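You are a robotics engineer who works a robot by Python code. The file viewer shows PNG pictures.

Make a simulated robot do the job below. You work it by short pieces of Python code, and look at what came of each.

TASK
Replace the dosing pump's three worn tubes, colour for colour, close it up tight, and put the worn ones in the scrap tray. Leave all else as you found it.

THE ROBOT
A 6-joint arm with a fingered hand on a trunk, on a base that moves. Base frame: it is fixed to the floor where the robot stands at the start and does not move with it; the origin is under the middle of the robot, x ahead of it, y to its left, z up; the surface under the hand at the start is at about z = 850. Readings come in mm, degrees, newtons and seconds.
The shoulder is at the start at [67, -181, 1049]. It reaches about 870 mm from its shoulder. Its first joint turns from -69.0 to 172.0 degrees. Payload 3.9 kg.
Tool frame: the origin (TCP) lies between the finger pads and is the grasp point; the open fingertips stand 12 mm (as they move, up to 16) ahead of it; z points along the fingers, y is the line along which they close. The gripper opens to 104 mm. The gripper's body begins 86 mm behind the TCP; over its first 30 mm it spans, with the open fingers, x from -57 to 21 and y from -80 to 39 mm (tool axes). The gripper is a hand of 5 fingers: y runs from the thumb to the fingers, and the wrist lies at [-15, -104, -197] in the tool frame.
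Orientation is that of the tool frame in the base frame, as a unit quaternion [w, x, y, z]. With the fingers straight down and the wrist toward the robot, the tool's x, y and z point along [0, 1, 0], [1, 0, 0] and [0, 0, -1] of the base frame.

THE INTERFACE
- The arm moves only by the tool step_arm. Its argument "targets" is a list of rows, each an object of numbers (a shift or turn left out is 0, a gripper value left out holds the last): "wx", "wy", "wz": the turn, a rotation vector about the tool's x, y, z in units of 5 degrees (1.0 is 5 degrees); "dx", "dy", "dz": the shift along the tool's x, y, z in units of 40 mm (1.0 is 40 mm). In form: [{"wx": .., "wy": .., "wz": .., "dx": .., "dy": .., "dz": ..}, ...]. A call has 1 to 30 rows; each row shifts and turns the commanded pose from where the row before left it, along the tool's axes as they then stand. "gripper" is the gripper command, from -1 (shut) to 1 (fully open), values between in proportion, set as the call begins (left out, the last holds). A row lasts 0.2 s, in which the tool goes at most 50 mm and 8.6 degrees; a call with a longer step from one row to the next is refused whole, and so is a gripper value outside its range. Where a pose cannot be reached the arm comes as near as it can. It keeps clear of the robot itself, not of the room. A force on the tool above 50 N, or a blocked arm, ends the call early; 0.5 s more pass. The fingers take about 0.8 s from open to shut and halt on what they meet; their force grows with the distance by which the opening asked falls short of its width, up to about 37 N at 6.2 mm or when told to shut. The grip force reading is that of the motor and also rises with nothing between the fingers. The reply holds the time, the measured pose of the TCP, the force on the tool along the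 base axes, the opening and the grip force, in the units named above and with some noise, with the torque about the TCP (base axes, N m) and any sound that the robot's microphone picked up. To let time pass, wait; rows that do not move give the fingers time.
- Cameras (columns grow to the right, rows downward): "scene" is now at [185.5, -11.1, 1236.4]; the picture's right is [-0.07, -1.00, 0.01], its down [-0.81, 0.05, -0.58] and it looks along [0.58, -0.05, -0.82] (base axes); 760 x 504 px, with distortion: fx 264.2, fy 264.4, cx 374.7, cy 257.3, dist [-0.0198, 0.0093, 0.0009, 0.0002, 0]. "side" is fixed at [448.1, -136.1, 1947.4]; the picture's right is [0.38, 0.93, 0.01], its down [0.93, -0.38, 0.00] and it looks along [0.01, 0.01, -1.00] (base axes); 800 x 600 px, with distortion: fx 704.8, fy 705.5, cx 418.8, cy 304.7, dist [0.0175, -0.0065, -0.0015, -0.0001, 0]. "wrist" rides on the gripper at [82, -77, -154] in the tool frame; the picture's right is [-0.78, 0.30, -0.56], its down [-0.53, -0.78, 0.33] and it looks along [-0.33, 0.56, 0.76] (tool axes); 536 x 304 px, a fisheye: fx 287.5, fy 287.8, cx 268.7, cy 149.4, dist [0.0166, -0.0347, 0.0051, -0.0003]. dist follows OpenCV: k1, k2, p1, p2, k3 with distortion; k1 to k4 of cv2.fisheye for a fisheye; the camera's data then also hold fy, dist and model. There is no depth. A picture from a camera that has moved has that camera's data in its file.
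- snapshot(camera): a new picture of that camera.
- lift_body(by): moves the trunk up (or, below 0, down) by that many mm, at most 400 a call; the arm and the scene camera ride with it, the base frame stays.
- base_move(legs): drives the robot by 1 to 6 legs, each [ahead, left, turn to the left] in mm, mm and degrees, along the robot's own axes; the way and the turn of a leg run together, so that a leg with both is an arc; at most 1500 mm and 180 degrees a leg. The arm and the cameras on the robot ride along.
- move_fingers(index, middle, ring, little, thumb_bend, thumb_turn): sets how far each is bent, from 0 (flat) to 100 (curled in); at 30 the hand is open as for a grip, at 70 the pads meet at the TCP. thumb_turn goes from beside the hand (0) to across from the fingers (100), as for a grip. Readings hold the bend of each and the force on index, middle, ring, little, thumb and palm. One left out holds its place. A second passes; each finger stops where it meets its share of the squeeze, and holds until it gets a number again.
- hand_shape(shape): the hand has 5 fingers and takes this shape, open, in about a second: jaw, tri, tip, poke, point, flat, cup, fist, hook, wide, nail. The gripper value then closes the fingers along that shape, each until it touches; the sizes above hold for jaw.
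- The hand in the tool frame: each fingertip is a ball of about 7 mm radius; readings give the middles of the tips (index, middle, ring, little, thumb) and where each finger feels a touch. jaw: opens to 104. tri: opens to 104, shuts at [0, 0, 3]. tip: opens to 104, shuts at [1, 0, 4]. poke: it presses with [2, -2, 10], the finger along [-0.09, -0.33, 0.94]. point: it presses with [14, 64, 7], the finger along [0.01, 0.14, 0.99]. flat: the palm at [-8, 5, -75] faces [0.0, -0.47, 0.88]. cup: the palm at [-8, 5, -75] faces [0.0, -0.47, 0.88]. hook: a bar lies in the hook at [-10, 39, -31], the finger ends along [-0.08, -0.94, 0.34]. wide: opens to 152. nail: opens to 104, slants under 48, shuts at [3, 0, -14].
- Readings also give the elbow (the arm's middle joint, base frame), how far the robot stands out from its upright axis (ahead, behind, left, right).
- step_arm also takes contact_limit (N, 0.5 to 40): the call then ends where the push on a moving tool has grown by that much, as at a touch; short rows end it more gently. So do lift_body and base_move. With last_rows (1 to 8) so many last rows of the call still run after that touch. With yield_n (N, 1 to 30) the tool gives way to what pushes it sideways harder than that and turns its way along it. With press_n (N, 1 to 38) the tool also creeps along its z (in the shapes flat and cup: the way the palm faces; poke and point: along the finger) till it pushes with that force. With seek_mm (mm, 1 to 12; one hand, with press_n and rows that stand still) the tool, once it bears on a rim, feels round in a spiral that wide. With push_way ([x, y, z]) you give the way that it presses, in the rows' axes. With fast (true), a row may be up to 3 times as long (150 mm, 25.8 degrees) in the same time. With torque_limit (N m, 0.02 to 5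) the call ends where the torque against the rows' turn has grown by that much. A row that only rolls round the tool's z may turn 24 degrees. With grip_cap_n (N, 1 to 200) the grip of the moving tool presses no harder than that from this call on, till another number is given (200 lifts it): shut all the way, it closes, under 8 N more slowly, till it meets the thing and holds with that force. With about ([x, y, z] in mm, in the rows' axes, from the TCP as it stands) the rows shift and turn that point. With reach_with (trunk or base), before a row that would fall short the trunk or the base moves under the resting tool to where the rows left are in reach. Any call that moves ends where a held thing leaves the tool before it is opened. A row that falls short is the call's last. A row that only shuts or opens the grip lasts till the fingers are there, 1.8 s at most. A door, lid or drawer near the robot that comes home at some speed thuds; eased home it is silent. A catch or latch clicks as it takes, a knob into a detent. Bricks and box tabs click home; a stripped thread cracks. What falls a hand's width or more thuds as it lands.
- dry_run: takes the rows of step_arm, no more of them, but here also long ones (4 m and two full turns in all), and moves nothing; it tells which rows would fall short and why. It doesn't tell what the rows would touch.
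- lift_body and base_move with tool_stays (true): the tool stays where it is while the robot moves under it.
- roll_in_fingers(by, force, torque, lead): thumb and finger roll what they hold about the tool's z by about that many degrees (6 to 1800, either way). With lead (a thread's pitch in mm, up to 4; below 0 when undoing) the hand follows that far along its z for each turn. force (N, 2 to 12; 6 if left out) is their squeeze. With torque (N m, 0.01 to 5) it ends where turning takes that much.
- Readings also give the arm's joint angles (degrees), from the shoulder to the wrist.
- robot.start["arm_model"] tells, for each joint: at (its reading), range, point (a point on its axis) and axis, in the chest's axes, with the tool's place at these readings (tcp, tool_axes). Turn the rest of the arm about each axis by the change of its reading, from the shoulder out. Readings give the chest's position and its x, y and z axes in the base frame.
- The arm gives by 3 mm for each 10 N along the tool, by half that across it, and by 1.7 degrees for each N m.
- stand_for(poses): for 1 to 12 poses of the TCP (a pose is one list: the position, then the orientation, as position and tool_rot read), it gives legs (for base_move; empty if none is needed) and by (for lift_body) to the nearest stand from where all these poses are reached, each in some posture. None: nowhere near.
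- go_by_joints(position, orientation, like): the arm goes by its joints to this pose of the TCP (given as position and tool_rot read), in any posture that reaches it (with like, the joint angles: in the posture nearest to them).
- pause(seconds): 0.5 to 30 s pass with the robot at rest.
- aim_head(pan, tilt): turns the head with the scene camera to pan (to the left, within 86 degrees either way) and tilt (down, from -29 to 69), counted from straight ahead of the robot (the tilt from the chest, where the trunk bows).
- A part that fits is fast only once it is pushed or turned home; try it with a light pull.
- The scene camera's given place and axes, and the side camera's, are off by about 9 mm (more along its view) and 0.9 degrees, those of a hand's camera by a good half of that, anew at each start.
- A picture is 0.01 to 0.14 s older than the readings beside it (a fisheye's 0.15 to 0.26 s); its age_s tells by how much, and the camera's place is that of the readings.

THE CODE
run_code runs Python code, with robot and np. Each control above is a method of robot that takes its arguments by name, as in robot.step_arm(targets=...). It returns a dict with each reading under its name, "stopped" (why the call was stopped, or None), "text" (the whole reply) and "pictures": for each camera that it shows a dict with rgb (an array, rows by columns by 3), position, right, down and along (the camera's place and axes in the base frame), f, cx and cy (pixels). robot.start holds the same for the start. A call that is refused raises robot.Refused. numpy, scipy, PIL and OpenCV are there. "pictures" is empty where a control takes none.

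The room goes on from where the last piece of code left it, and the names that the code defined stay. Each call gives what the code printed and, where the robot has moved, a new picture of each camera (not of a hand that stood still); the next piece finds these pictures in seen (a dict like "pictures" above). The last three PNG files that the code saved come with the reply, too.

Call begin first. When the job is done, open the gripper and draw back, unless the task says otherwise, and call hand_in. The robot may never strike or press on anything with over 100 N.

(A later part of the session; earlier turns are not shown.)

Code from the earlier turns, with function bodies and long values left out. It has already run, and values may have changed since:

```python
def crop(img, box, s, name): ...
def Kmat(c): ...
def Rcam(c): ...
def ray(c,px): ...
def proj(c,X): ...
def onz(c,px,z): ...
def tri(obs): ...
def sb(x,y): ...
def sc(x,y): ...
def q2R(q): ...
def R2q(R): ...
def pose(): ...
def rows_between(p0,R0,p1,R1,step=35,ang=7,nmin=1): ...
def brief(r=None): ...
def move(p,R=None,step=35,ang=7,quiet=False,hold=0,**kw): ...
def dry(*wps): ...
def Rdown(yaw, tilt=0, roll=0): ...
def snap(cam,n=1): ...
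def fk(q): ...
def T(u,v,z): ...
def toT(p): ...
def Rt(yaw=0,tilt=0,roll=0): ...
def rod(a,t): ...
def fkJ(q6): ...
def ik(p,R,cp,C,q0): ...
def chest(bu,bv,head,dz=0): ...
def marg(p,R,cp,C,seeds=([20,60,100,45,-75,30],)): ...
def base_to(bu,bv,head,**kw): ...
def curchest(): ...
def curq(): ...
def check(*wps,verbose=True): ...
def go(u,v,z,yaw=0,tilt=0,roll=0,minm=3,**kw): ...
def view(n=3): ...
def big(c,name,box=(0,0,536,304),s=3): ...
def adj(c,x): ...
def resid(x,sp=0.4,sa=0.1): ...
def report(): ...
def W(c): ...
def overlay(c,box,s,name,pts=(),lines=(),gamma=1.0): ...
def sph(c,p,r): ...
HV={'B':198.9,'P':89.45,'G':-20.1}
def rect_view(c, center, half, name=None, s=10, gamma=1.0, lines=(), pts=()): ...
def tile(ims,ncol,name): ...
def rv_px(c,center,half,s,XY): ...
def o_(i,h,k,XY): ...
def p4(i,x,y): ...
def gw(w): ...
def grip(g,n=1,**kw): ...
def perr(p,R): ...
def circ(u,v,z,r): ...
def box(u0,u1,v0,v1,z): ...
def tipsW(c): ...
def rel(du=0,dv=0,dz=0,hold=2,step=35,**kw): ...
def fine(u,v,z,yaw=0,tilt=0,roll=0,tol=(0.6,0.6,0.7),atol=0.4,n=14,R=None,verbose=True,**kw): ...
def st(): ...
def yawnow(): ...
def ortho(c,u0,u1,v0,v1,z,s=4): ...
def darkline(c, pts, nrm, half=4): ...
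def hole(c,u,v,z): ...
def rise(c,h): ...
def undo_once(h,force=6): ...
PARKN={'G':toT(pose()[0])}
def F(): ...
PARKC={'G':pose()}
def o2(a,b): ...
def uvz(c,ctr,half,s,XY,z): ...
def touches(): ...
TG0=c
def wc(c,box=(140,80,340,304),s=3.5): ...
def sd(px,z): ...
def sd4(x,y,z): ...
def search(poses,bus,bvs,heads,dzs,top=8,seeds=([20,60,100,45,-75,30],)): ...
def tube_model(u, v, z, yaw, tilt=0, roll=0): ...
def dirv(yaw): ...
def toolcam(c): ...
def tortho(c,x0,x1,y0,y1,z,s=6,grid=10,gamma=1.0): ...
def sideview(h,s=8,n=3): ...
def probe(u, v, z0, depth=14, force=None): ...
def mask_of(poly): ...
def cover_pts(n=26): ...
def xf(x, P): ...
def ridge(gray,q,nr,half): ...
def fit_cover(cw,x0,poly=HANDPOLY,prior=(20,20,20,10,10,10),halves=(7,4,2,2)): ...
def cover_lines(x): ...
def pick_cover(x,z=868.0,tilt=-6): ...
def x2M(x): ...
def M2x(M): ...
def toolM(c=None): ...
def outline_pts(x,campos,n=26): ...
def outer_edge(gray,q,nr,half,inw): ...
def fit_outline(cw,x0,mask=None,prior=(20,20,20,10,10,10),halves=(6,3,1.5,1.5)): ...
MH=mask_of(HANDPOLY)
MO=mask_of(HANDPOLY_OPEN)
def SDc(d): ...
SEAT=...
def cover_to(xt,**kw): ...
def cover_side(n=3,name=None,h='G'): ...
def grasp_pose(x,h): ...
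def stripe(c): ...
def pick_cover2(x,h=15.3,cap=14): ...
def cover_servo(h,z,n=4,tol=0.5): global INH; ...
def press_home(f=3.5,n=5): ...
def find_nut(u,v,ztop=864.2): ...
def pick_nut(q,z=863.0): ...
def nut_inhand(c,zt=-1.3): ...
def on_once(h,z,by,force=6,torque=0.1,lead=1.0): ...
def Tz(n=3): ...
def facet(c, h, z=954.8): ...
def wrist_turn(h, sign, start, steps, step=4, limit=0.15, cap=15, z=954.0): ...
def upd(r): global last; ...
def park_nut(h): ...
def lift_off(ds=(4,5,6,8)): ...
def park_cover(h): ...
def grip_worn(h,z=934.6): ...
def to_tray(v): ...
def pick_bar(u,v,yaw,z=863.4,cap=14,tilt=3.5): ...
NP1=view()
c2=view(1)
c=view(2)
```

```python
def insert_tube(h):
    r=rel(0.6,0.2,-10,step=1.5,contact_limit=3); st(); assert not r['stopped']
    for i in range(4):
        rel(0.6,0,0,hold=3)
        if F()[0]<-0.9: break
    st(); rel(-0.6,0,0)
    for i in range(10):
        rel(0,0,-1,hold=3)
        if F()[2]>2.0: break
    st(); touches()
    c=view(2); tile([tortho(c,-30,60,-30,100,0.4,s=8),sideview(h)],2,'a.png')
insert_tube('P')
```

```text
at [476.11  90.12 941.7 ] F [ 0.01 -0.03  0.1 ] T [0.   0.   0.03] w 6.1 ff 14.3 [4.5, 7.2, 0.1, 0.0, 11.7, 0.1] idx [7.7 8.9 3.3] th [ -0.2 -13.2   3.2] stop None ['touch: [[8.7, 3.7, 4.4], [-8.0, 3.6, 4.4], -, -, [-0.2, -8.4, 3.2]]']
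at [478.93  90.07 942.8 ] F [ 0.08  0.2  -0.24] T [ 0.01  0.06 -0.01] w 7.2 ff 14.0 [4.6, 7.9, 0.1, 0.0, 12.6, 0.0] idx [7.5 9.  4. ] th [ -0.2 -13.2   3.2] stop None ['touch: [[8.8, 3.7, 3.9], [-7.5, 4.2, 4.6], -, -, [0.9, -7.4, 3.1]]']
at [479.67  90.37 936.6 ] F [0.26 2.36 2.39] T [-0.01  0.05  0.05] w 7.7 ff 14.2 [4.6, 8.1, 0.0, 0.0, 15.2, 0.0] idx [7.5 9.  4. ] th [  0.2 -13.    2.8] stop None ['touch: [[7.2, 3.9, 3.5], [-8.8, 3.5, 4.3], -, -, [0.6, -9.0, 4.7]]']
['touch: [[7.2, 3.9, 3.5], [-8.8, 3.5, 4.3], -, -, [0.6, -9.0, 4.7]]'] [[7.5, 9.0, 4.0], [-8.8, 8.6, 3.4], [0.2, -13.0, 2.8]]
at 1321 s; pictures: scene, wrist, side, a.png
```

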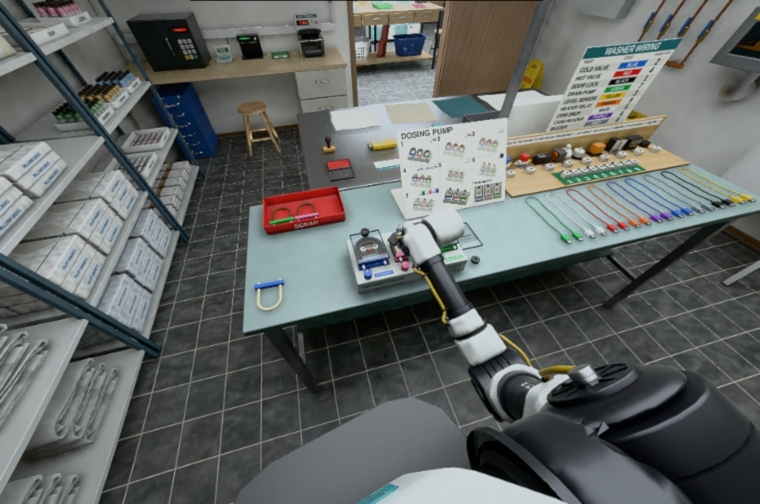

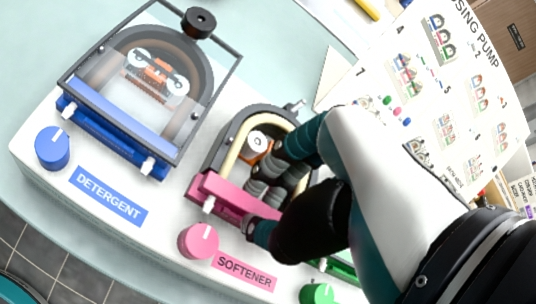

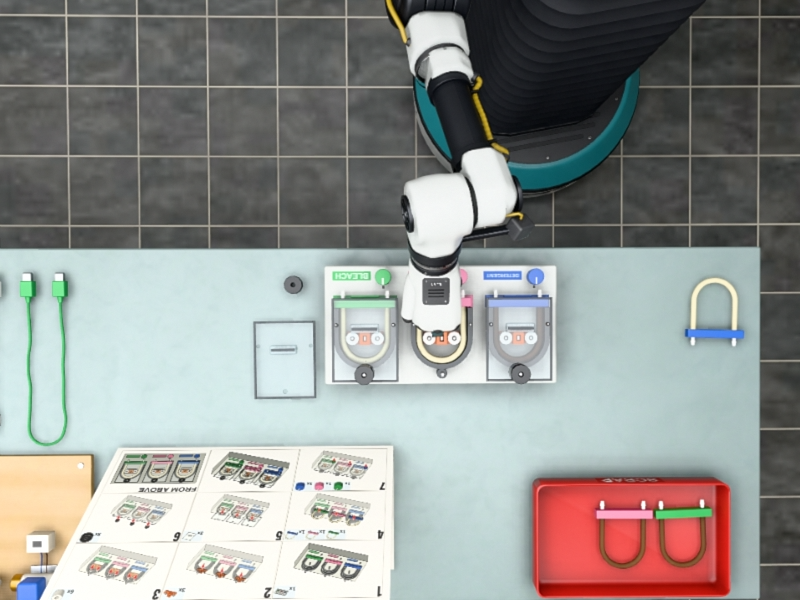

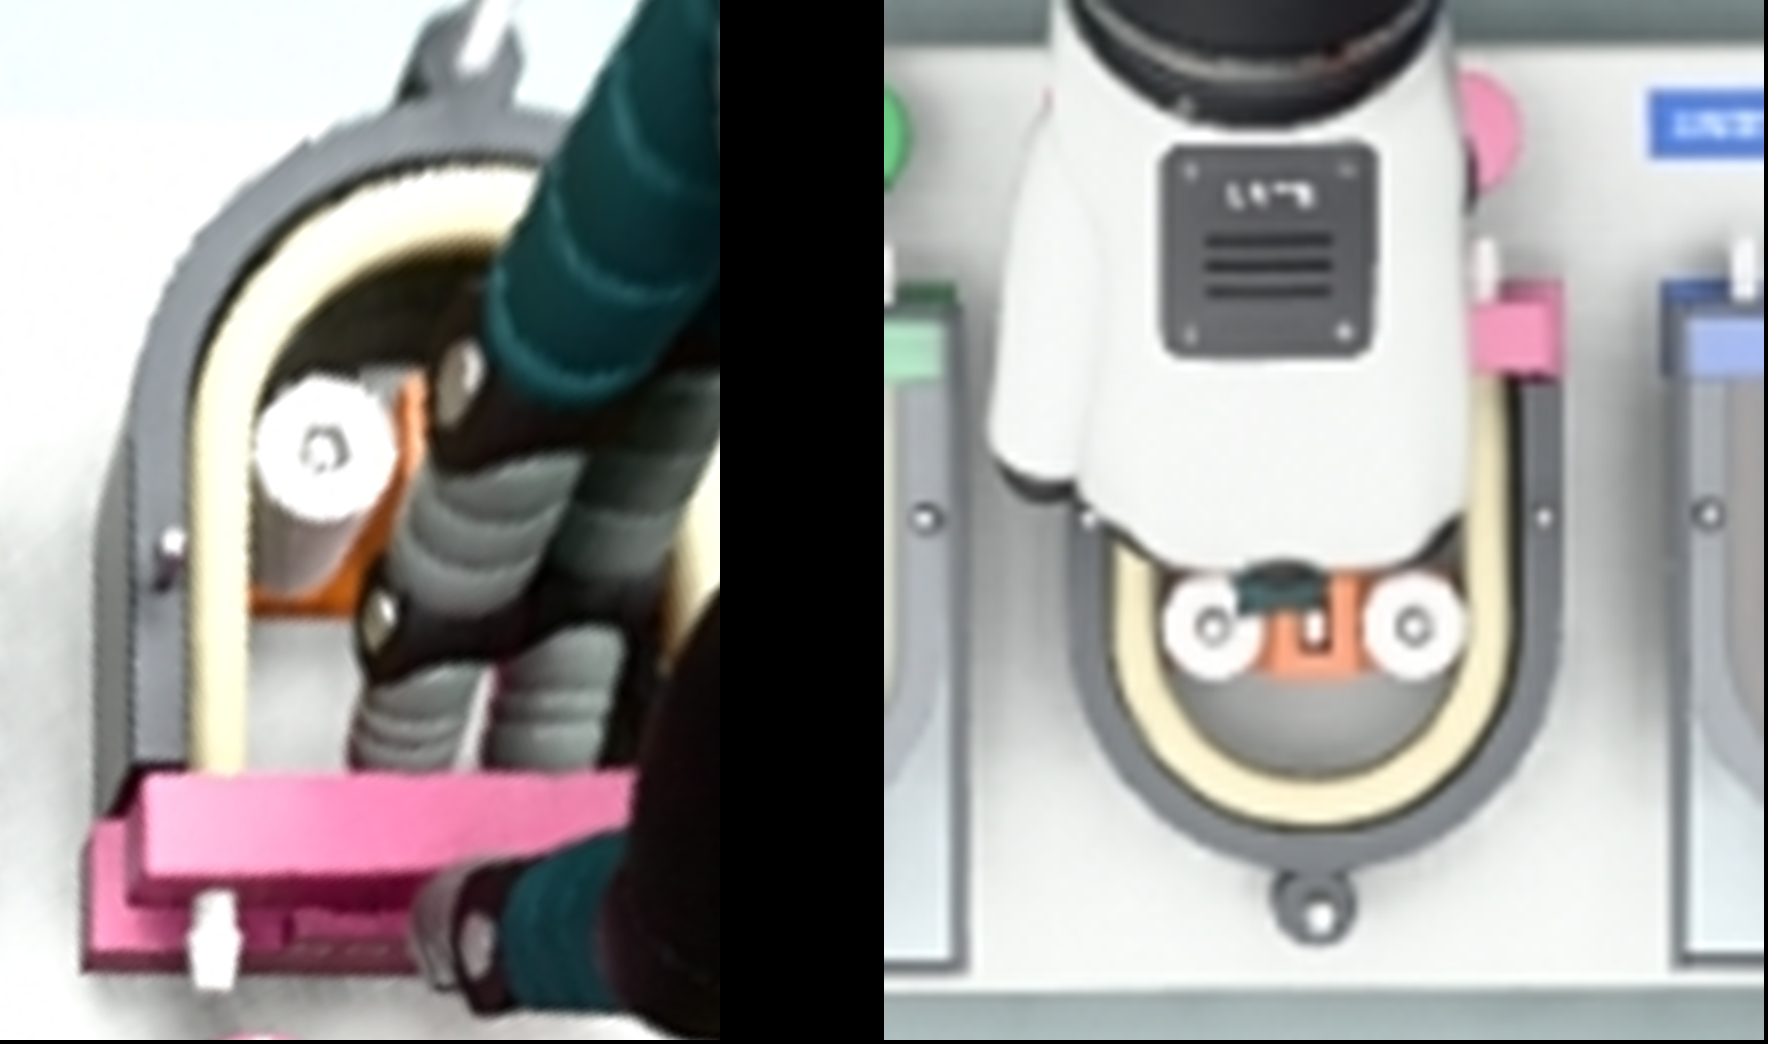

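```python
def finish_tube(h):
    rel(0,0.4,0.4); grip(gw(24),2); st(); rel(0,0,36,step=6,contact_limit=4)
    upd(robot.hand_shape(shape='poke'))
    probe(475,HV[h]-3,953,force=5); probe(493,HV[h]+37.5,954,force=2.5)
    go(500,HV[h]-30,990,quiet=True); upd(robot.hand_shape(shape='tri')); grip(gw(30))
    go(530,HV[h]-100,990,quiet=True); a=view(); go(490,HV[h]-30,985,quiet=True); b=view()
    tile([rect_view(W(c),T(520,HV[h],930),(55,70),s=7,gamma=0.8) for c in (a,b)],2,'a.png')
finish_tube('P')
```

```text
at [478.21  89.99 936.6 ] F [0.4  0.08 0.52] T [ 0.02 -0.02 -0.03] w 24.7 ff 0.1 [0.0, 0.0, 0.0, 0.1, 0.1, 0.0] idx [ 8.8 18.7  3.2] th [  0.3 -20.1   3.3] stop None []
(475, 86.45) [(947.7, 1.3), (947.1, 2.4), (947.5, 4.9), (947.6, 5.0)] True
['touch: [[5.6, 3.8, 11.6], -, -, -, -]'] [[2.1, 1.3, 3.9], [-8.3, -3.4, -46.9], [5.8, -2.9, -41.3]]
at [476.73  83.79 947.6 ] F [-1.43  0.18  5.04] T [ 0.03  0.   -0.01] w 0.1 ff 0.1 [5.5, 0.0, 0.0, 0.0, 0.0, 0.1] idx [2.1 1.3 3.9] th [  5.8  -2.9 -41.3] stop None ['touch: [[5.6, 3.8, 11.6], -, -, -, -]']
(493, 126.95) [(947.2, 0.9), (946.3, 0.2), (946.4, 2.7)] True
['touch: [[4.2, 2.6, 9.9], -, -, -, -]'] [[1.9, -1.4, 2.8], [-8.3, -3.4, -46.9], [5.8, -2.9, -41.3]]
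at [495.21 124.8  946.4 ] F [0.07 0.56 2.67] T [ 0.01 -0.01  0.02] w 0.1 ff 0.1 [2.3, 0.0, 0.0, 0.1, 0.0, 0.0] idx [ 1.9 -1.4  2.8] th [  5.8  -2.9 -41.3] stop None ['touch: [[4.2, 2.6, 9.9], -, -, -, -]']
at 1351 s; pictures: scene, wrist, side, a.png
```

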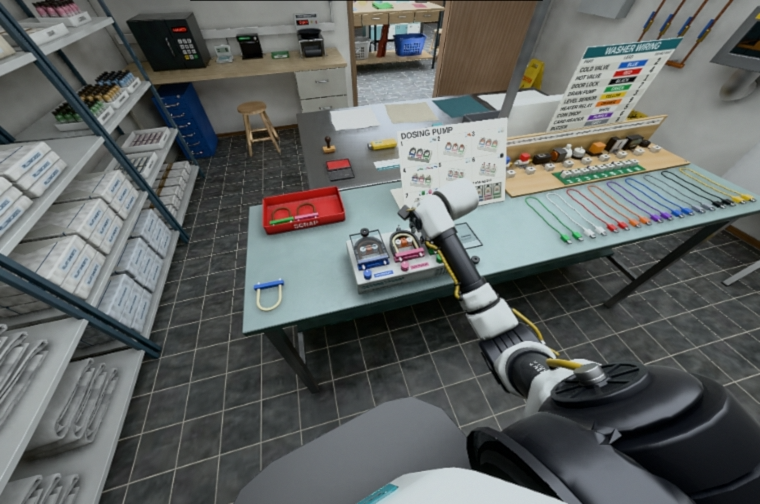

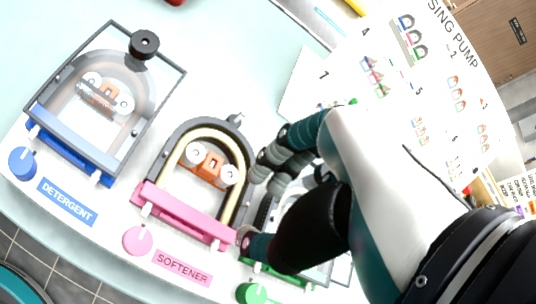

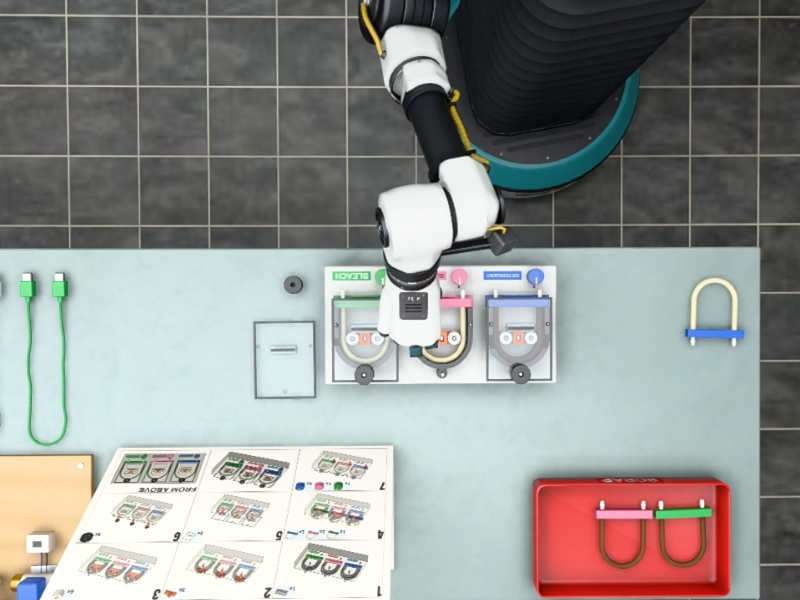

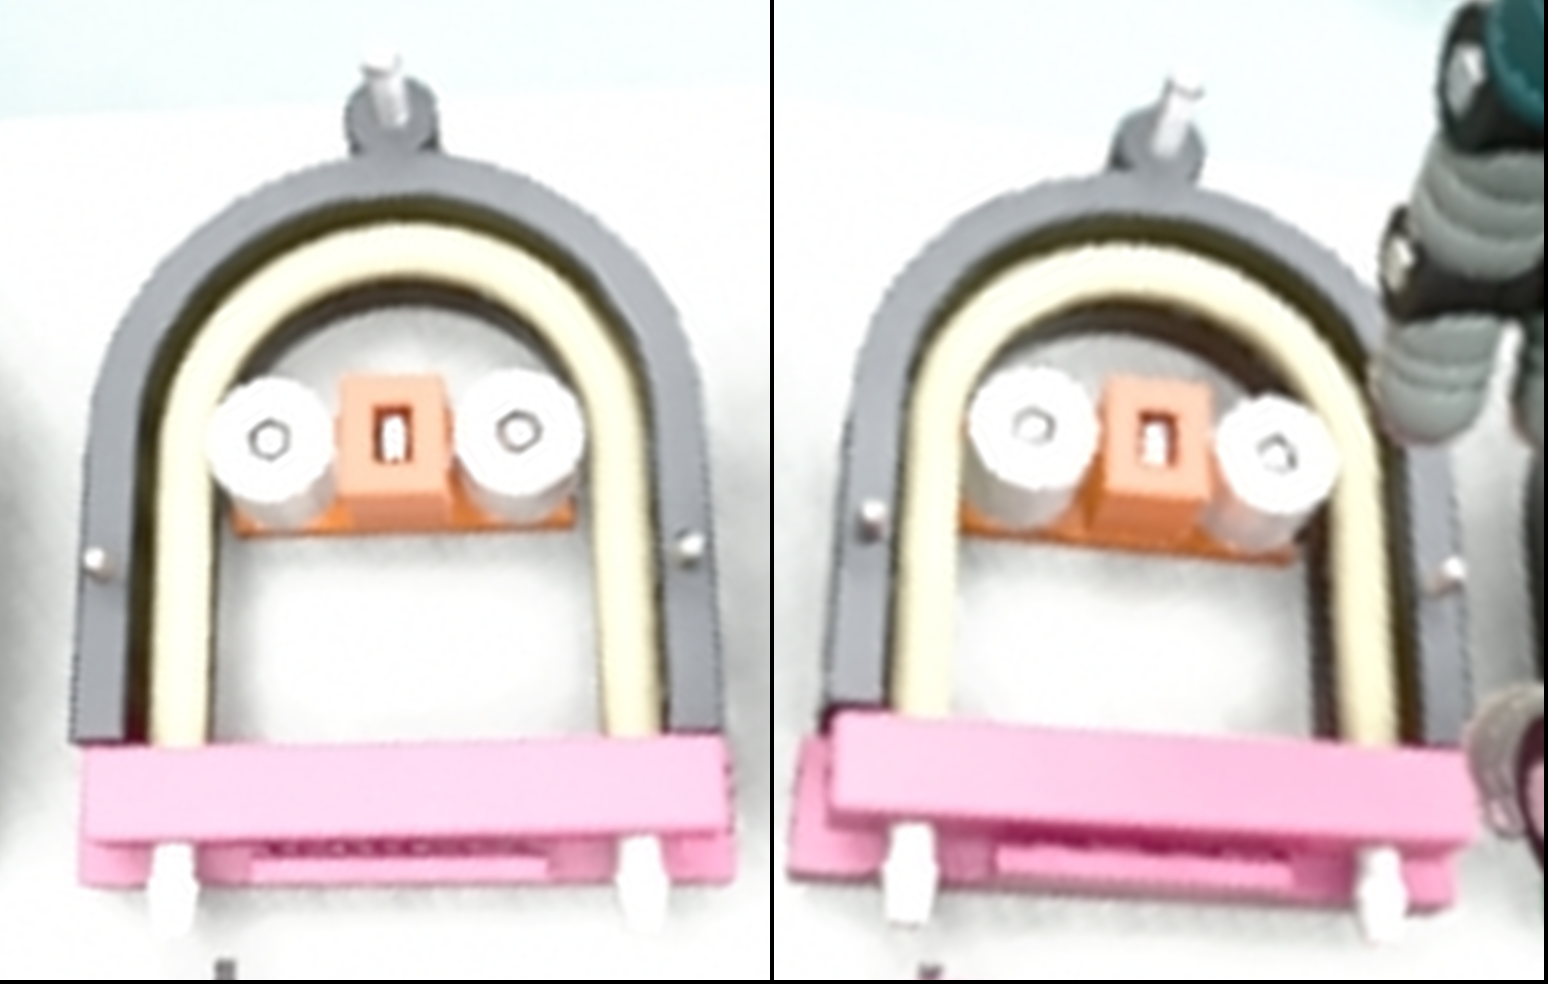

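```python
print(SEAT, PARKC, PARKN)
st()
```

```text
{'G': array([512.24, -19.91, 937.51,  -0.16,  -0.01,  -0.  ]), 'P': array([512.5 ,  89.83, 937.5 ,  -0.19,   0.  ,  -0.  ]), 'B': array([512.29, 198.77, 937.5 ,   0.06,   0.  ,  -0.01])} {'G': (array([ 448.7, -341.4,  868.3]), array([[ 0.38,  0.92, -0.  ],
       [ 0.92, -0.38,  0.  ],
       [ 0.  , -0.  , -1.  ]])), 'P': array([ 548.53, -146.27,  867.1 ])} {'G': array([ 442.59, -135.25,  862.9 ]), 'P': array([ 450.74, -133.25,  864.3 ])}
at [492.59  60.   986.2 ] F [-0.08 -0.22 -0.1 ] T [-0.01 -0.02  0.01] w 30.0 ff 0.2 [0.0, 0.0, 0.1, 0.0, 0.0, 0.0] idx [ 9.6 22.7  3.7] th [  0.6 -23.4   3.4] stop None []
at 1351 s; pictures: none, as the robot has not moved
```

```python
go(535,-100,990,0,quiet=True); go(548,-170,930,0,quiet=True); st()
```

```text
at [ 548.93 -168.33  930.5 ] F [ 0.19 -0.46  0.7 ] T [-0.01 -0.   -0.03] w 30.0 ff 0.0 [0.1, 0.0, 0.1, 0.1, 0.0, 0.0] idx [ 9.6 22.7  3.7] th [  0.6 -23.4   3.4] stop None []
at 1355 s; pictures: scene, wrist, side
```

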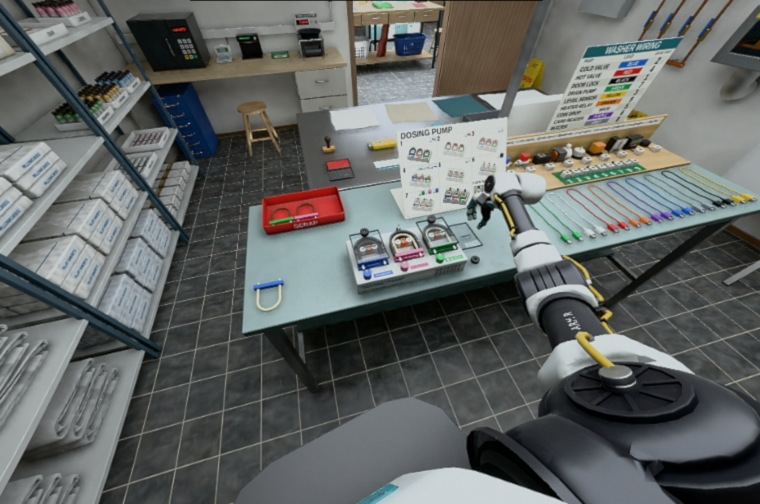

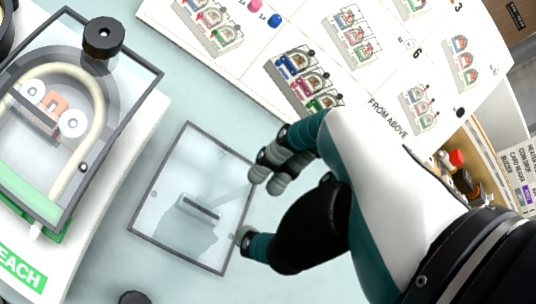

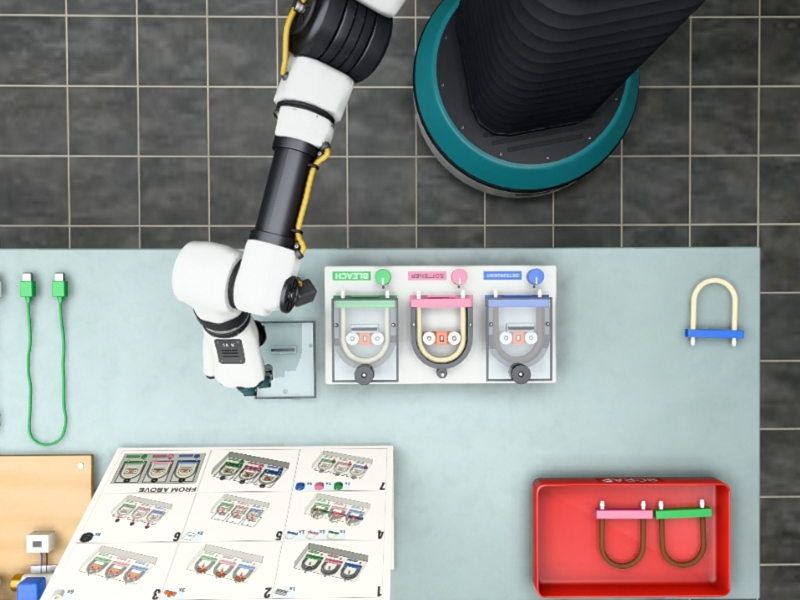

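```python
c=view()
r=fit_outline(W(c),[548,-146,851,0,0,0],MO); print(r)
x=r[0]
go(560,-150,915,0,quiet=True); c2=view(); r2=fit_outline(W(c2),x,MO); print(r2)
tile([overlay_img(W(k),rr[0]) if 'overlay_img' in globals() else ortho(W(k),490,630,-210,-85,853,4) for k,rr in ((c,r),(c2,r2))],2,'a.png')
```

```text
(array([ 548.22, -149.  ,  850.2 ,    0.44,    0.5 ,   -0.27]), [26, 14, 26, 21], 0.07)
(array([ 547.86, -148.42,  850.72,    0.48,    0.41,   -0.1 ]), [26, 8, 26, 13], 0.07)
at 1356 s; pictures: scene, wrist, side, a.png
```

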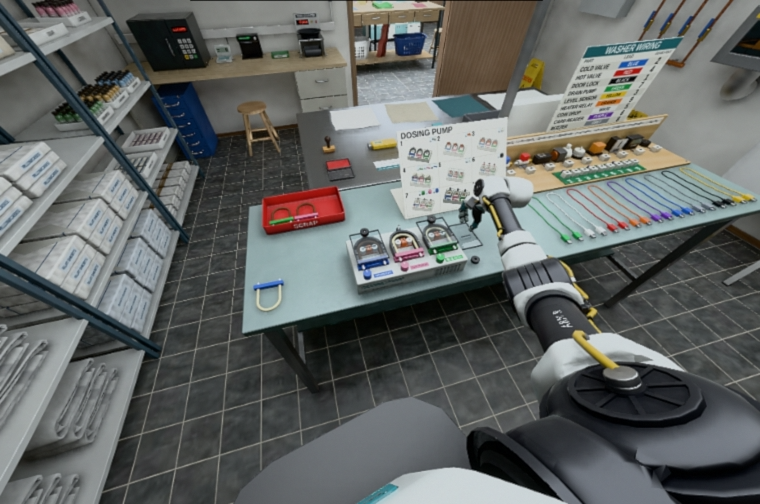

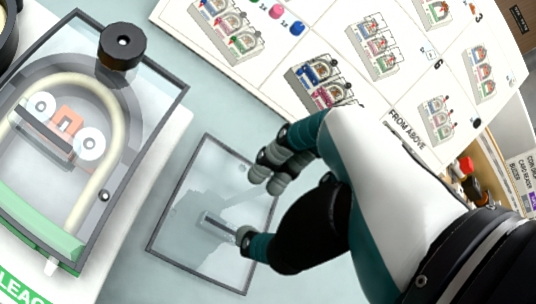

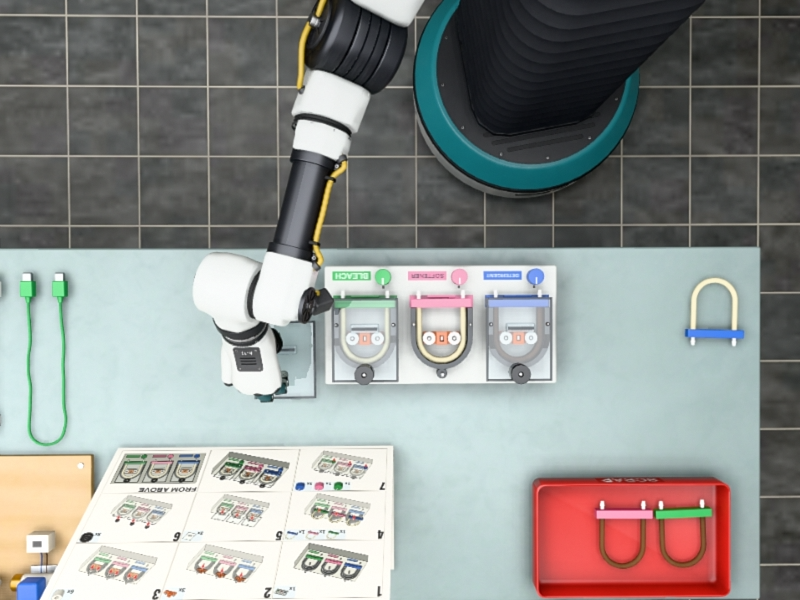

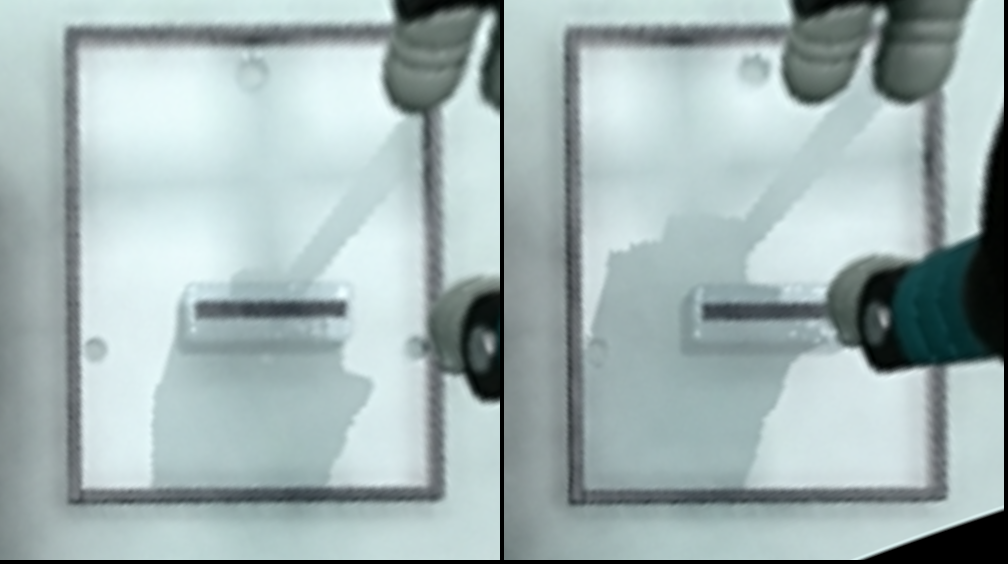

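```python
x=np.array([547.9,-147.9,851.3,0.45,0,0])
pick_cover2(x,h=15.1)
c=view(); print('stripe',stripe(c))
xf_=fit_outline(W(c),x,MH); print(xf_)
INH=np.linalg.inv(toolM(c))@x2M(x); print(INH.round(2))
rel(0,0,12,step=3); st(); c1=view(); print('stripe',stripe(c1))
r1=fit_outline(W(c1),M2x(toolM(c1)@INH),MH); print(r1, M2x(toolM(c1)@INH))
upd(robot.pause(seconds=3)); c2=view(); print('stripe',stripe(c2)); st()
r2=fit_outline(W(c2),M2x(toolM(c2)@INH),MH); print(r2, M2x(toolM(c2)@INH))
```

```text
fine 2 at [ 548.28 -147.77  866.1 ] err [ 0.22 -0.12  0.3 ] [-0.41  0.    0.05] F [-0.05  0.53  1.26] None
at [ 548.28 -147.77  866.1 ] F [-0.05  0.53  1.26] T [ 0.01 -0.01  0.03] w 30.1 ff 0.1 [0.3, 0.7, 0.1, 0.0, 0.1, 0.0] idx [ 9.6 22.7  3.7] th [  0.6 -23.4   3.4] stop None ['touch: [[12.0, 23.0, 12.5], [-12.5, 19.7, 12.0], -, -, -]']
at [ 548.15 -147.18  865.4 ] F [0.45 0.06 1.55] T [ 0.01  0.03 -0.02] w 10.4 ff 13.6 [7.9, 5.5, 0.0, 0.0, 12.3, 0.1] idx [9.6 9.2 4.6] th [  0.1 -15.1   2.1] stop None ['touch: [[8.4, 5.6, 4.6], [-9.1, 5.1, 4.3], -, -, [0.0, -9.5, 2.5]]']
['touch: [[8.4, 5.6, 4.6], [-9.1, 5.1, 4.3], -, -, [0.0, -9.5, 2.5]]'] [[9.6, 9.2, 4.6], [-8.9, 8.7, 4.1], [0.1, -15.1, 2.1]]
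stripe -2.45
(array([ 544.1 , -150.46,  850.87,    0.73,    0.43,    0.11]), [26, 3, 26, 11], 0.06)
[[ 0.    1.    0.01 -0.86]
 [ 1.   -0.    0.   -0.35]
 [ 0.    0.01 -1.   14.09]
 [ 0.    0.    0.    1.  ]]
at [ 548.97 -148.68  877.1 ] F [ 0.03  0.21 -0.61] T [ 0.   -0.01  0.03] w 9.7 ff 14.1 [6.7, 5.5, 0.0, 0.1, 12.6, 0.0] idx [9.6 9.2 4.6] th [ -0.1 -13.6   2. ] stop None ['touch: [[8.8, 5.1, 4.5], [-8.9, 5.4, 4.6], -, -, [-0.2, -10.3, 3.0]]']
stripe -2.15
(array([ 546.62, -152.11,  861.15,    0.54,    1.37,    0.19]), [26, 3, 26, 11], 0.07) [ 548.72 -149.5   863.1     0.45    0.16   -0.03]
stripe -2.15
at [ 549.1  -148.73  877.2 ] F [ 0.03 -0.07 -0.48] T [-0.01 -0.   -0.01] w 9.7 ff 13.9 [6.7, 5.7, 0.0, 0.1, 12.6, 0.1] idx [9.6 9.2 4.6] th [ -0.1 -13.6   2. ] stop None ['touch: [[9.2, 4.8, 4.2], [-9.5, 4.6, 4.0], -, -, [-0.1, -9.9, 3.5]]']
(array([ 546.64, -152.1 ,  861.13,    0.54,    1.36,    0.2 ]), [26, 3, 26, 11], 0.07) [ 548.72 -149.5   863.1     0.45    0.16   -0.03]
at 1368 s; pictures: scene, wrist, side
```

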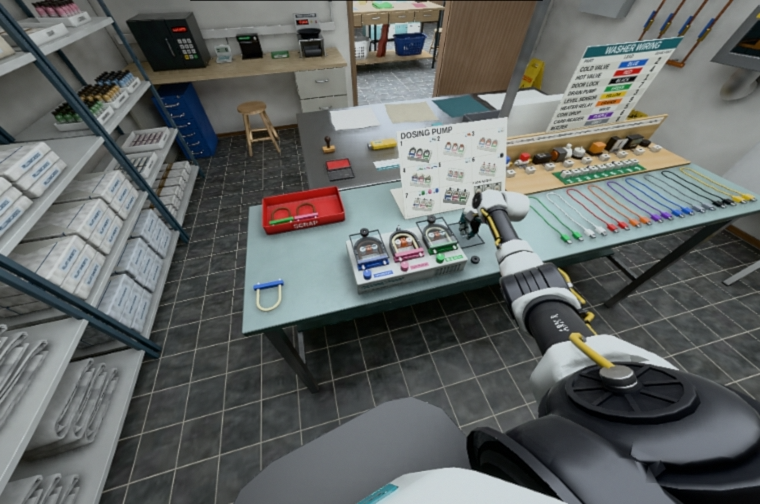

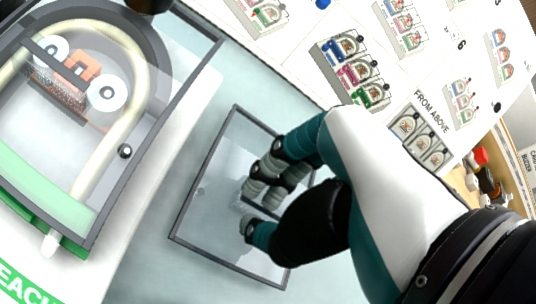

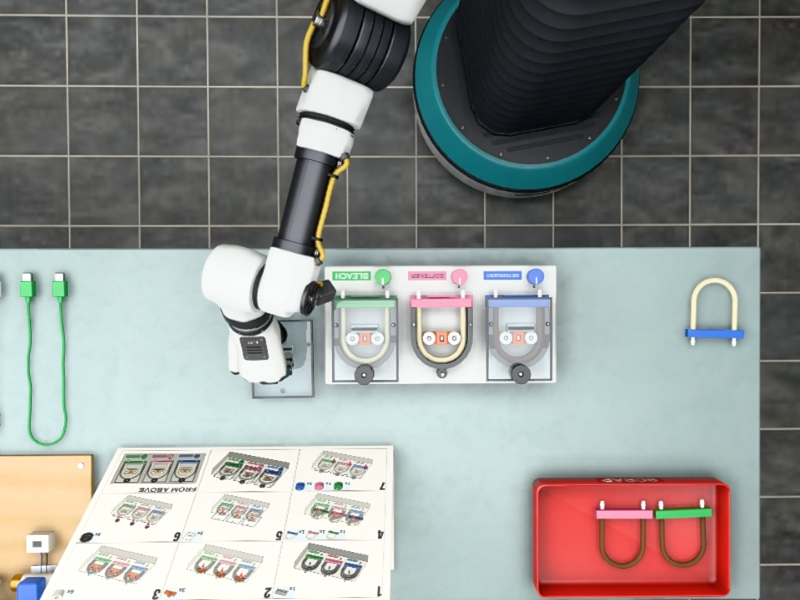

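```python
for k in range(2):
    rel(0,0,14,step=7); rel(-8,0,0,step=8); rel(8,0,-14,step=8)
    c3=view(); st(); print('stripe',stripe(c3))
    r3=fit_outline(W(c3),r2[0],MH); print(r3, M2x(np.linalg.inv(np.eye(4))@toolM(c3)@INH))
    print('inh',(np.linalg.inv(toolM(c3))@x2M(r3[0])).round(3)[:3])
print('inh first',(np.linalg.inv(toolM(c2))@x2M(r2[0])).round(3)[:3])
print('inh bench',(np.linalg.inv(toolM(c))@x2M(xf_[0])).round(3)[:3])
```

```text
at [ 548.3  -149.16  876.1 ] F [-0.22  0.16 -1.13] T [0.01 0.01 0.  ] w 9.6 ff 13.7 [7.0, 6.6, 0.1, 0.1, 13.8, 0.0] idx [8.  9.2 4.2] th [ -0.1 -13.6   2. ] stop None ['touch: [[8.0, 5.3, 3.5], [-9.1, 5.2, 3.7], -, -, [0.0, -9.9, 3.2]]']
stripe -2.25
(array([ 545.98, -150.84,  860.04,    0.97,    1.2 ,   -1.73]), [26, 3, 26, 11], 0.08) [ 547.99 -150.08  862.01    0.36   -0.12   -0.64]
inh [[ 0.01  1.    0.03 -1.6 ]
 [ 1.   -0.01  0.02 -2.36]
 [ 0.02  0.03 -1.   16.06]]
at [ 548.91 -148.27  876.6 ] F [ 0.02 -0.01 -0.87] T [ 0.02  0.02 -0.01] w 9.4 ff 14.0 [7.1, 6.3, 0.1, 0.0, 13.9, 0.0] idx [8.6 9.  2.7] th [ -0.1 -13.6   2. ] stop None ['touch: [[9.2, 5.0, 3.5], [-7.9, 4.7, 3.1], -, -, [1.2, -9.0, 3.0]]']
stripe -2.25
(array([ 546.35, -150.24,  861.58,    2.73,    1.3 ,   -0.98]), [26, 3, 26, 12], 0.07) [ 548.58 -149.17  862.51    0.45   -0.03   -0.57]
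inh [[ 0.04  1.    0.01 -1.91]
 [ 1.   -0.04  0.02 -2.58]
 [ 0.02  0.01 -1.   15.03]]
inh first [[ 0.    1.    0.   -3.46]
 [ 1.   -0.    0.02 -2.44]
 [ 0.02  0.   -1.   16.05]]
inh bench [[ 0.01  1.    0.01 -3.4 ]
 [ 1.   -0.01  0.01 -4.16]
 [ 0.01  0.01 -1.   14.51]]
at 1375 s; pictures: scene, wrist, side
```

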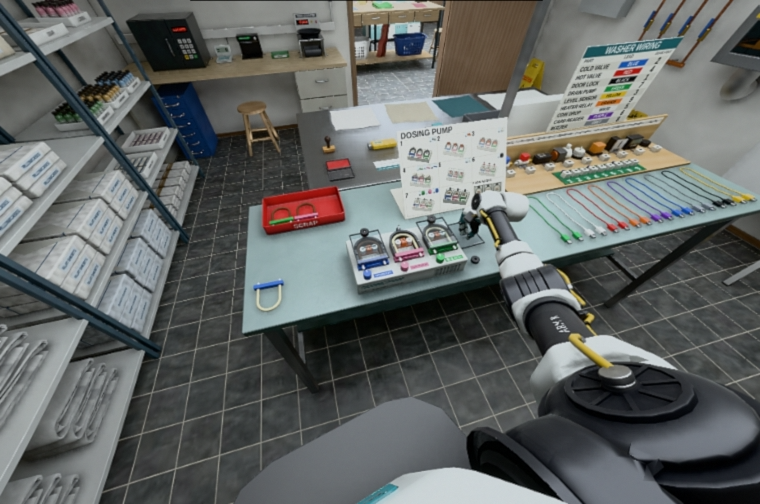

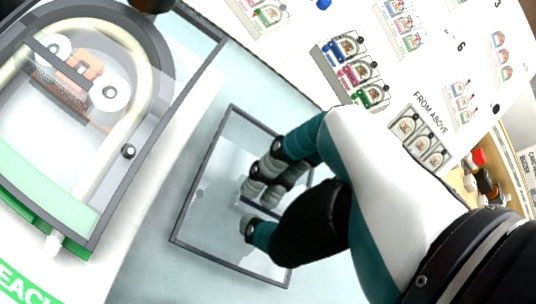

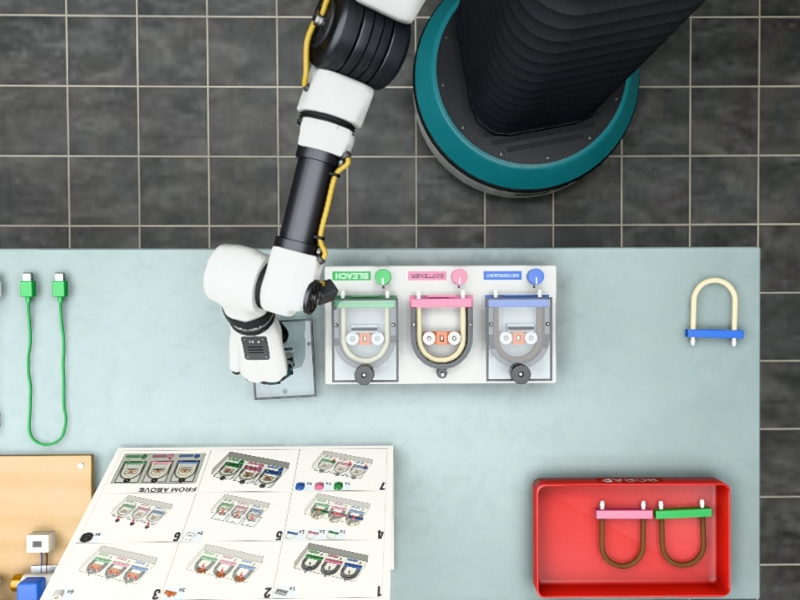

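```python
r=rel(0,0,-16,step=1.5,contact_limit=2.5); st()
rel(0,0,-0.3); grip(gw(30),2); rel(0,0,35,step=8)
go(556,-160,920,0,quiet=True); c=view(); r=fit_outline(W(c),[547,-150,851,2,0,0],MO,prior=(20,20,0.3,10,0.3,0.3)); print(r)
x=r[0].copy(); x[2]=851.3; x[4:]=0
pick_cover2(x,h=15.8)
c=view(); print('stripe',stripe(c))
xf_=fit_outline(W(c),x,MH); print(xf_)
```

```text
at [ 549.83 -149.2   865.4 ] F [-0.35  0.07 -0.1 ] T [ 0.02 -0.   -0.02] w 8.7 ff 13.5 [8.2, 5.2, 0.0, 0.0, 12.8, 0.0] idx [9.2 9.4 4.7] th [  1.8 -14.6   2.6] stop stopped in row 10: the force on the tool changed by as much as was asked; the commanded pose now lies on the row's line, as far along as the tool got ['touch: [[7.6, 6.3, 5.0], [-7.9, 5.1, 2.9], -, -, [1.0, -8.5, 3.7]]']
(array([ 551.41, -150.12,  849.41,   -2.15,    0.62,   -0.1 ]), [26, 10, 26, 16], 0.06)
fine 7 at [ 551.74 -149.93  867.5 ] err [ 0.26 -0.21 -0.4 ] [-0.12  0.23 -0.17] F [-0.17  0.05 -0.27] None
at [ 551.74 -149.93  867.5 ] F [-0.17  0.05 -0.27] T [-0.03 -0.01  0.04] w 30.1 ff 0.0 [0.1, 0.0, 0.0, 0.1, 0.0, 0.0] idx [ 9.1 21.6  4.5] th [  0.8 -23.    3.3] stop None []
at [ 551.54 -151.84  866.1 ] F [-0.03 -0.13  0.13] T [-0.05  0.01 -0.02] w 8.7 ff 14.0 [5.8, 7.5, 0.0, 0.1, 13.4, 0.0] idx [ 8.4 11.6  4.4] th [ -0.8 -12.8   3.5] stop None ['touch: [[8.1, 7.3, 3.8], [-9.0, 5.7, 3.9], -, -, [0.2, -7.4, 2.9]]']
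['touch: [[8.1, 7.3, 3.8], [-9.0, 5.7, 3.9], -, -, [0.2, -7.4, 2.9]]'] [[8.4, 11.6, 4.4], [-9.0, 11.5, 3.8], [-0.8, -12.8, 3.5]]
stripe -0.35
(array([ 550.59, -150.76,  850.98,   -4.63,    0.56,    0.09]), [26, 3, 26, 11], 0.04)
at 1395 s; pictures: scene, wrist, side
```

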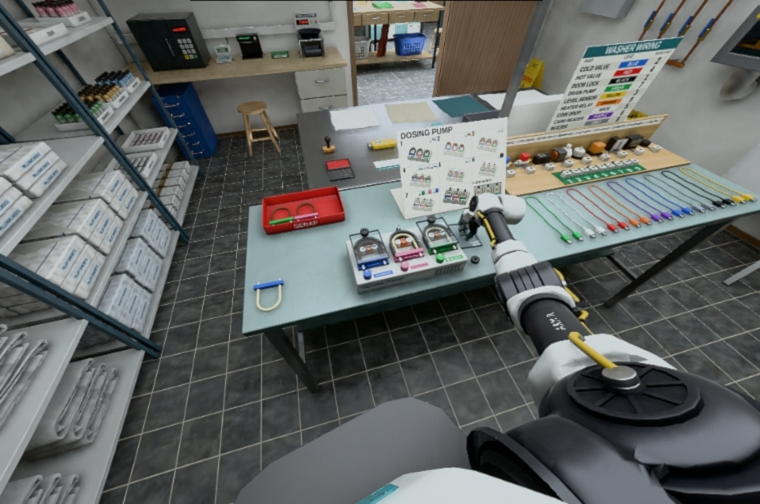

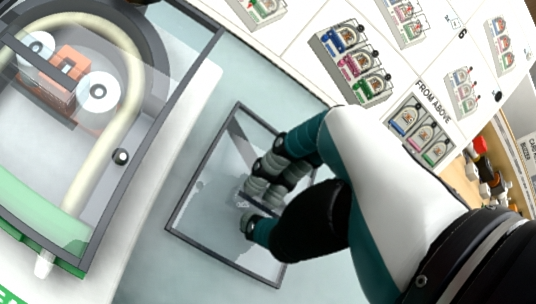

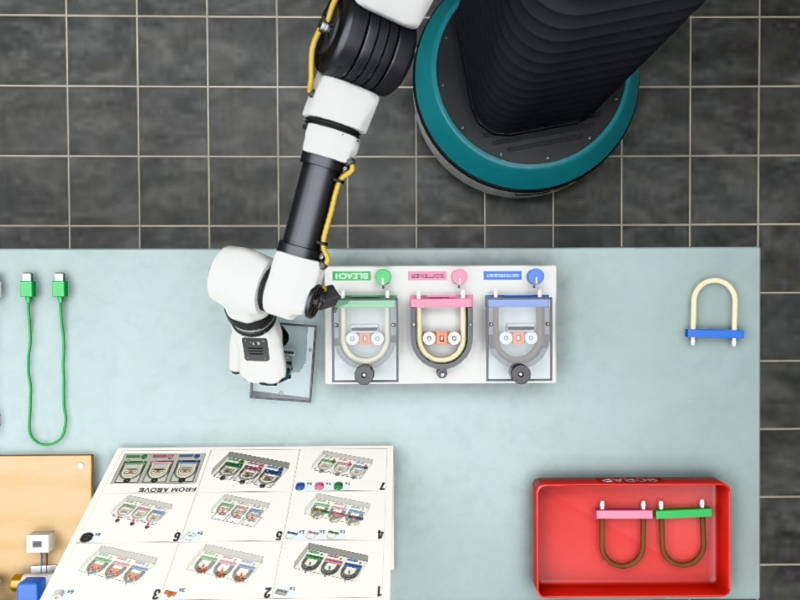

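```python
def inh(c,x0):
    r=fit_outline(W(c),x0,MH); M=np.linalg.inv(toolM(c))@x2M(r[0]); 
    print('inh xyz',M[:3,3].round(2),'ang',np.degrees([M[0,0],M[2,0],M[2,1]]).round(2),r[1:], 'stripe',stripe(c)); return M
INH=inh(c,xf_[0])
rel(0,0,12,step=3); st(); c1=view(); M1=inh(c1,M2x(toolM(c1)@INH))
for k in range(3):
    rel(0,0,14,step=7); rel(-8,0,0,step=8); rel(8,0,-14,step=8)
    c3=view(); st(); M1=inh(c3,M2x(toolM(c3)@M1))
```

```text
inh xyz [ 1.07 -1.18 15.31] ang [-2.55  0.78  0.03] ([26, 3, 26, 11], 0.05) stripe -0.35
at [ 550.87 -150.18  880.  ] F [-0.16  0.12 -0.59] T [-0.02  0.01 -0.01] w 8.6 ff 13.8 [5.3, 8.7, 0.0, 0.0, 14.1, 0.0] idx [ 8.5 10.1  4.5] th [ -0.3 -13.2   3.3] stop None ['touch: [[8.7, 6.6, 4.2], [-7.7, 5.9, 4.0], -, -, [0.5, -8.3, 3.0]]']
inh xyz [ 0.64 -1.03 16.98] ang [-0.8   1.44 -0.93] ([26, 3, 26, 12], 0.06) stripe -0.55
at [ 550.66 -148.86  880.5 ] F [-0.12 -0.24 -0.57] T [0.02 0.01 0.02] w 8.9 ff 14.1 [5.8, 8.7, 0.0, 0.0, 14.5, 0.0] idx [ 8.5 10.1  4.5] th [ -0.3 -13.2   3.3] stop None ['touch: [[8.3, 6.5, 3.7], [-9.3, 5.5, 4.9], -, -, [0.2, -8.5, 2.9]]']
inh xyz [-0.95 -0.38 17.09] ang [-2.    0.76  0.17] ([26, 3, 26, 11], 0.06) stripe -0.65
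at [ 551.2  -148.32  880.  ] F [ 0.27  0.34 -0.79] T [ 0.02 -0.01  0.01] w 8.9 ff 14.0 [5.8, 8.7, 0.1, 0.1, 14.4, 0.1] idx [ 8.5 10.1  4.5] th [ -0.3 -13.2   3.3] stop None ['touch: [[9.3, 7.0, 4.0], [-8.7, 6.8, 3.9], -, -, [-0.3, -8.6, 3.3]]']
inh xyz [-1.24 -1.17 16.93] ang [-2.01  0.72  0.27] ([26, 3, 26, 11], 0.07) stripe -0.65
at [ 550.05 -149.21  880.  ] F [ 0.03 -0.33 -0.72] T [-0.01  0.02 -0.01] w 8.9 ff 14.1 [5.2, 8.0, 0.1, 0.0, 13.2, 0.1] idx [ 8.5 11.6  3.2] th [ -0.3 -13.2   3.3] stop None ['touch: [[8.8, 6.2, 3.9], [-9.4, 5.4, 3.1], -, -, [0.0, -8.0, 2.9]]']
inh xyz [-1.05 -0.42 16.36] ang [-2.4  -1.34  1.25] ([26, 3, 26, 11], 0.07) stripe -1.25
at 1407 s; pictures: scene, wrist, side
```

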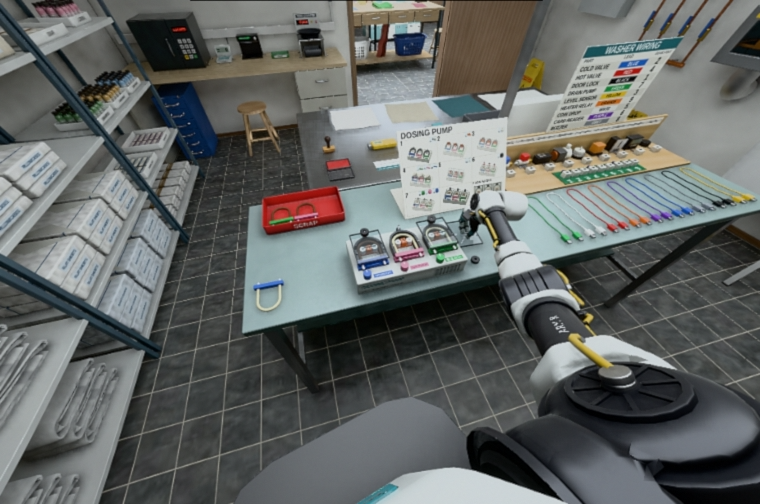

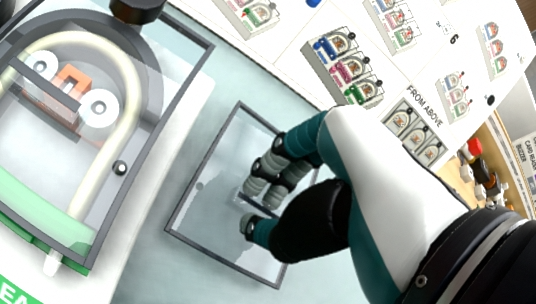

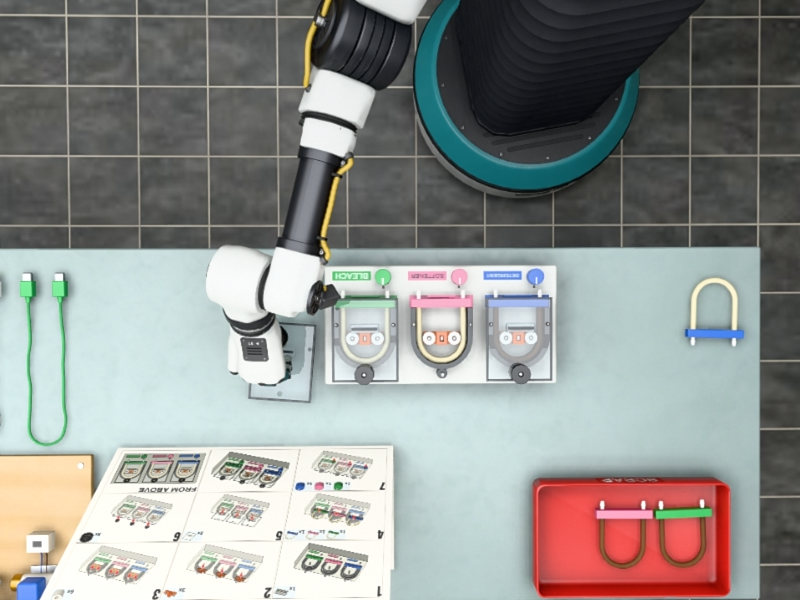

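```python
ims=[tortho(k,-25,25,-25,25,0,s=9) for k in (c,c1,c3)]
for k in range(3):
    rel(0,0,10,step=7); rel(-8,0,0,step=8); rel(8,0,-10,step=8)
    c4=view(); st(); M1=inh(c4,M2x(toolM(c4)@M1)); ims.append(tortho(c4,-25,25,-25,25,0,s=9))
tile(ims,3,'a.png')
```

```text
at [ 551.97 -150.49  880.1 ] F [-0.08 -0.14 -0.6 ] T [-0.02  0.01 -0.03] w 8.9 ff 14.0 [5.1, 8.0, 0.1, 0.1, 13.2, 0.1] idx [ 8.5 11.6  3.2] th [ -0.3 -13.2   3.3] stop None ['touch: [[9.3, 5.7, 3.3], [-9.2, 5.3, 3.4], -, -, [0.1, -7.5, 2.8]]']
inh xyz [ 1.01 -1.57 17.67] ang [-2.38 -1.27  1.2 ] ([26, 3, 26, 11], 0.05) stripe -1.35
at [ 553.   -149.85  880.3 ] F [ 0.04  0.51 -0.21] T [ 0.01 -0.01  0.01] w 8.9 ff 13.7 [5.2, 8.3, 0.0, 0.0, 13.6, 0.0] idx [ 8.5 11.6  3.2] th [ -0.3 -13.2   3.3] stop None ['touch: [[8.6, 5.7, 3.4], [-9.4, 5.6, 3.5], -, -, [-0.1, -7.7, 3.0]]']
inh xyz [-0.3  -2.55 18.04] ang [-2.2  -1.14  1.13] ([26, 3, 26, 11], 0.06) stripe -1.15
at [ 551.91 -150.08  879.3 ] F [-0.21 -0.45 -0.54] T [-0.04  0.04  0.  ] w 8.9 ff 13.6 [5.3, 8.3, 0.1, 0.0, 13.6, 0.1] idx [ 8.5 11.6  3.2] th [ -0.3 -13.2   3.3] stop None ['touch: [[8.6, 6.6, 2.9], [-8.8, 6.0, 3.2], -, -, [0.0, -7.8, 3.3]]']
inh xyz [ 0.38 -1.98 16.47] ang [-2.22 -1.15  1.19] ([26, 3, 26, 11], 0.05) stripe -1.25
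at 1417 s; pictures: scene, wrist, side, a.png
```

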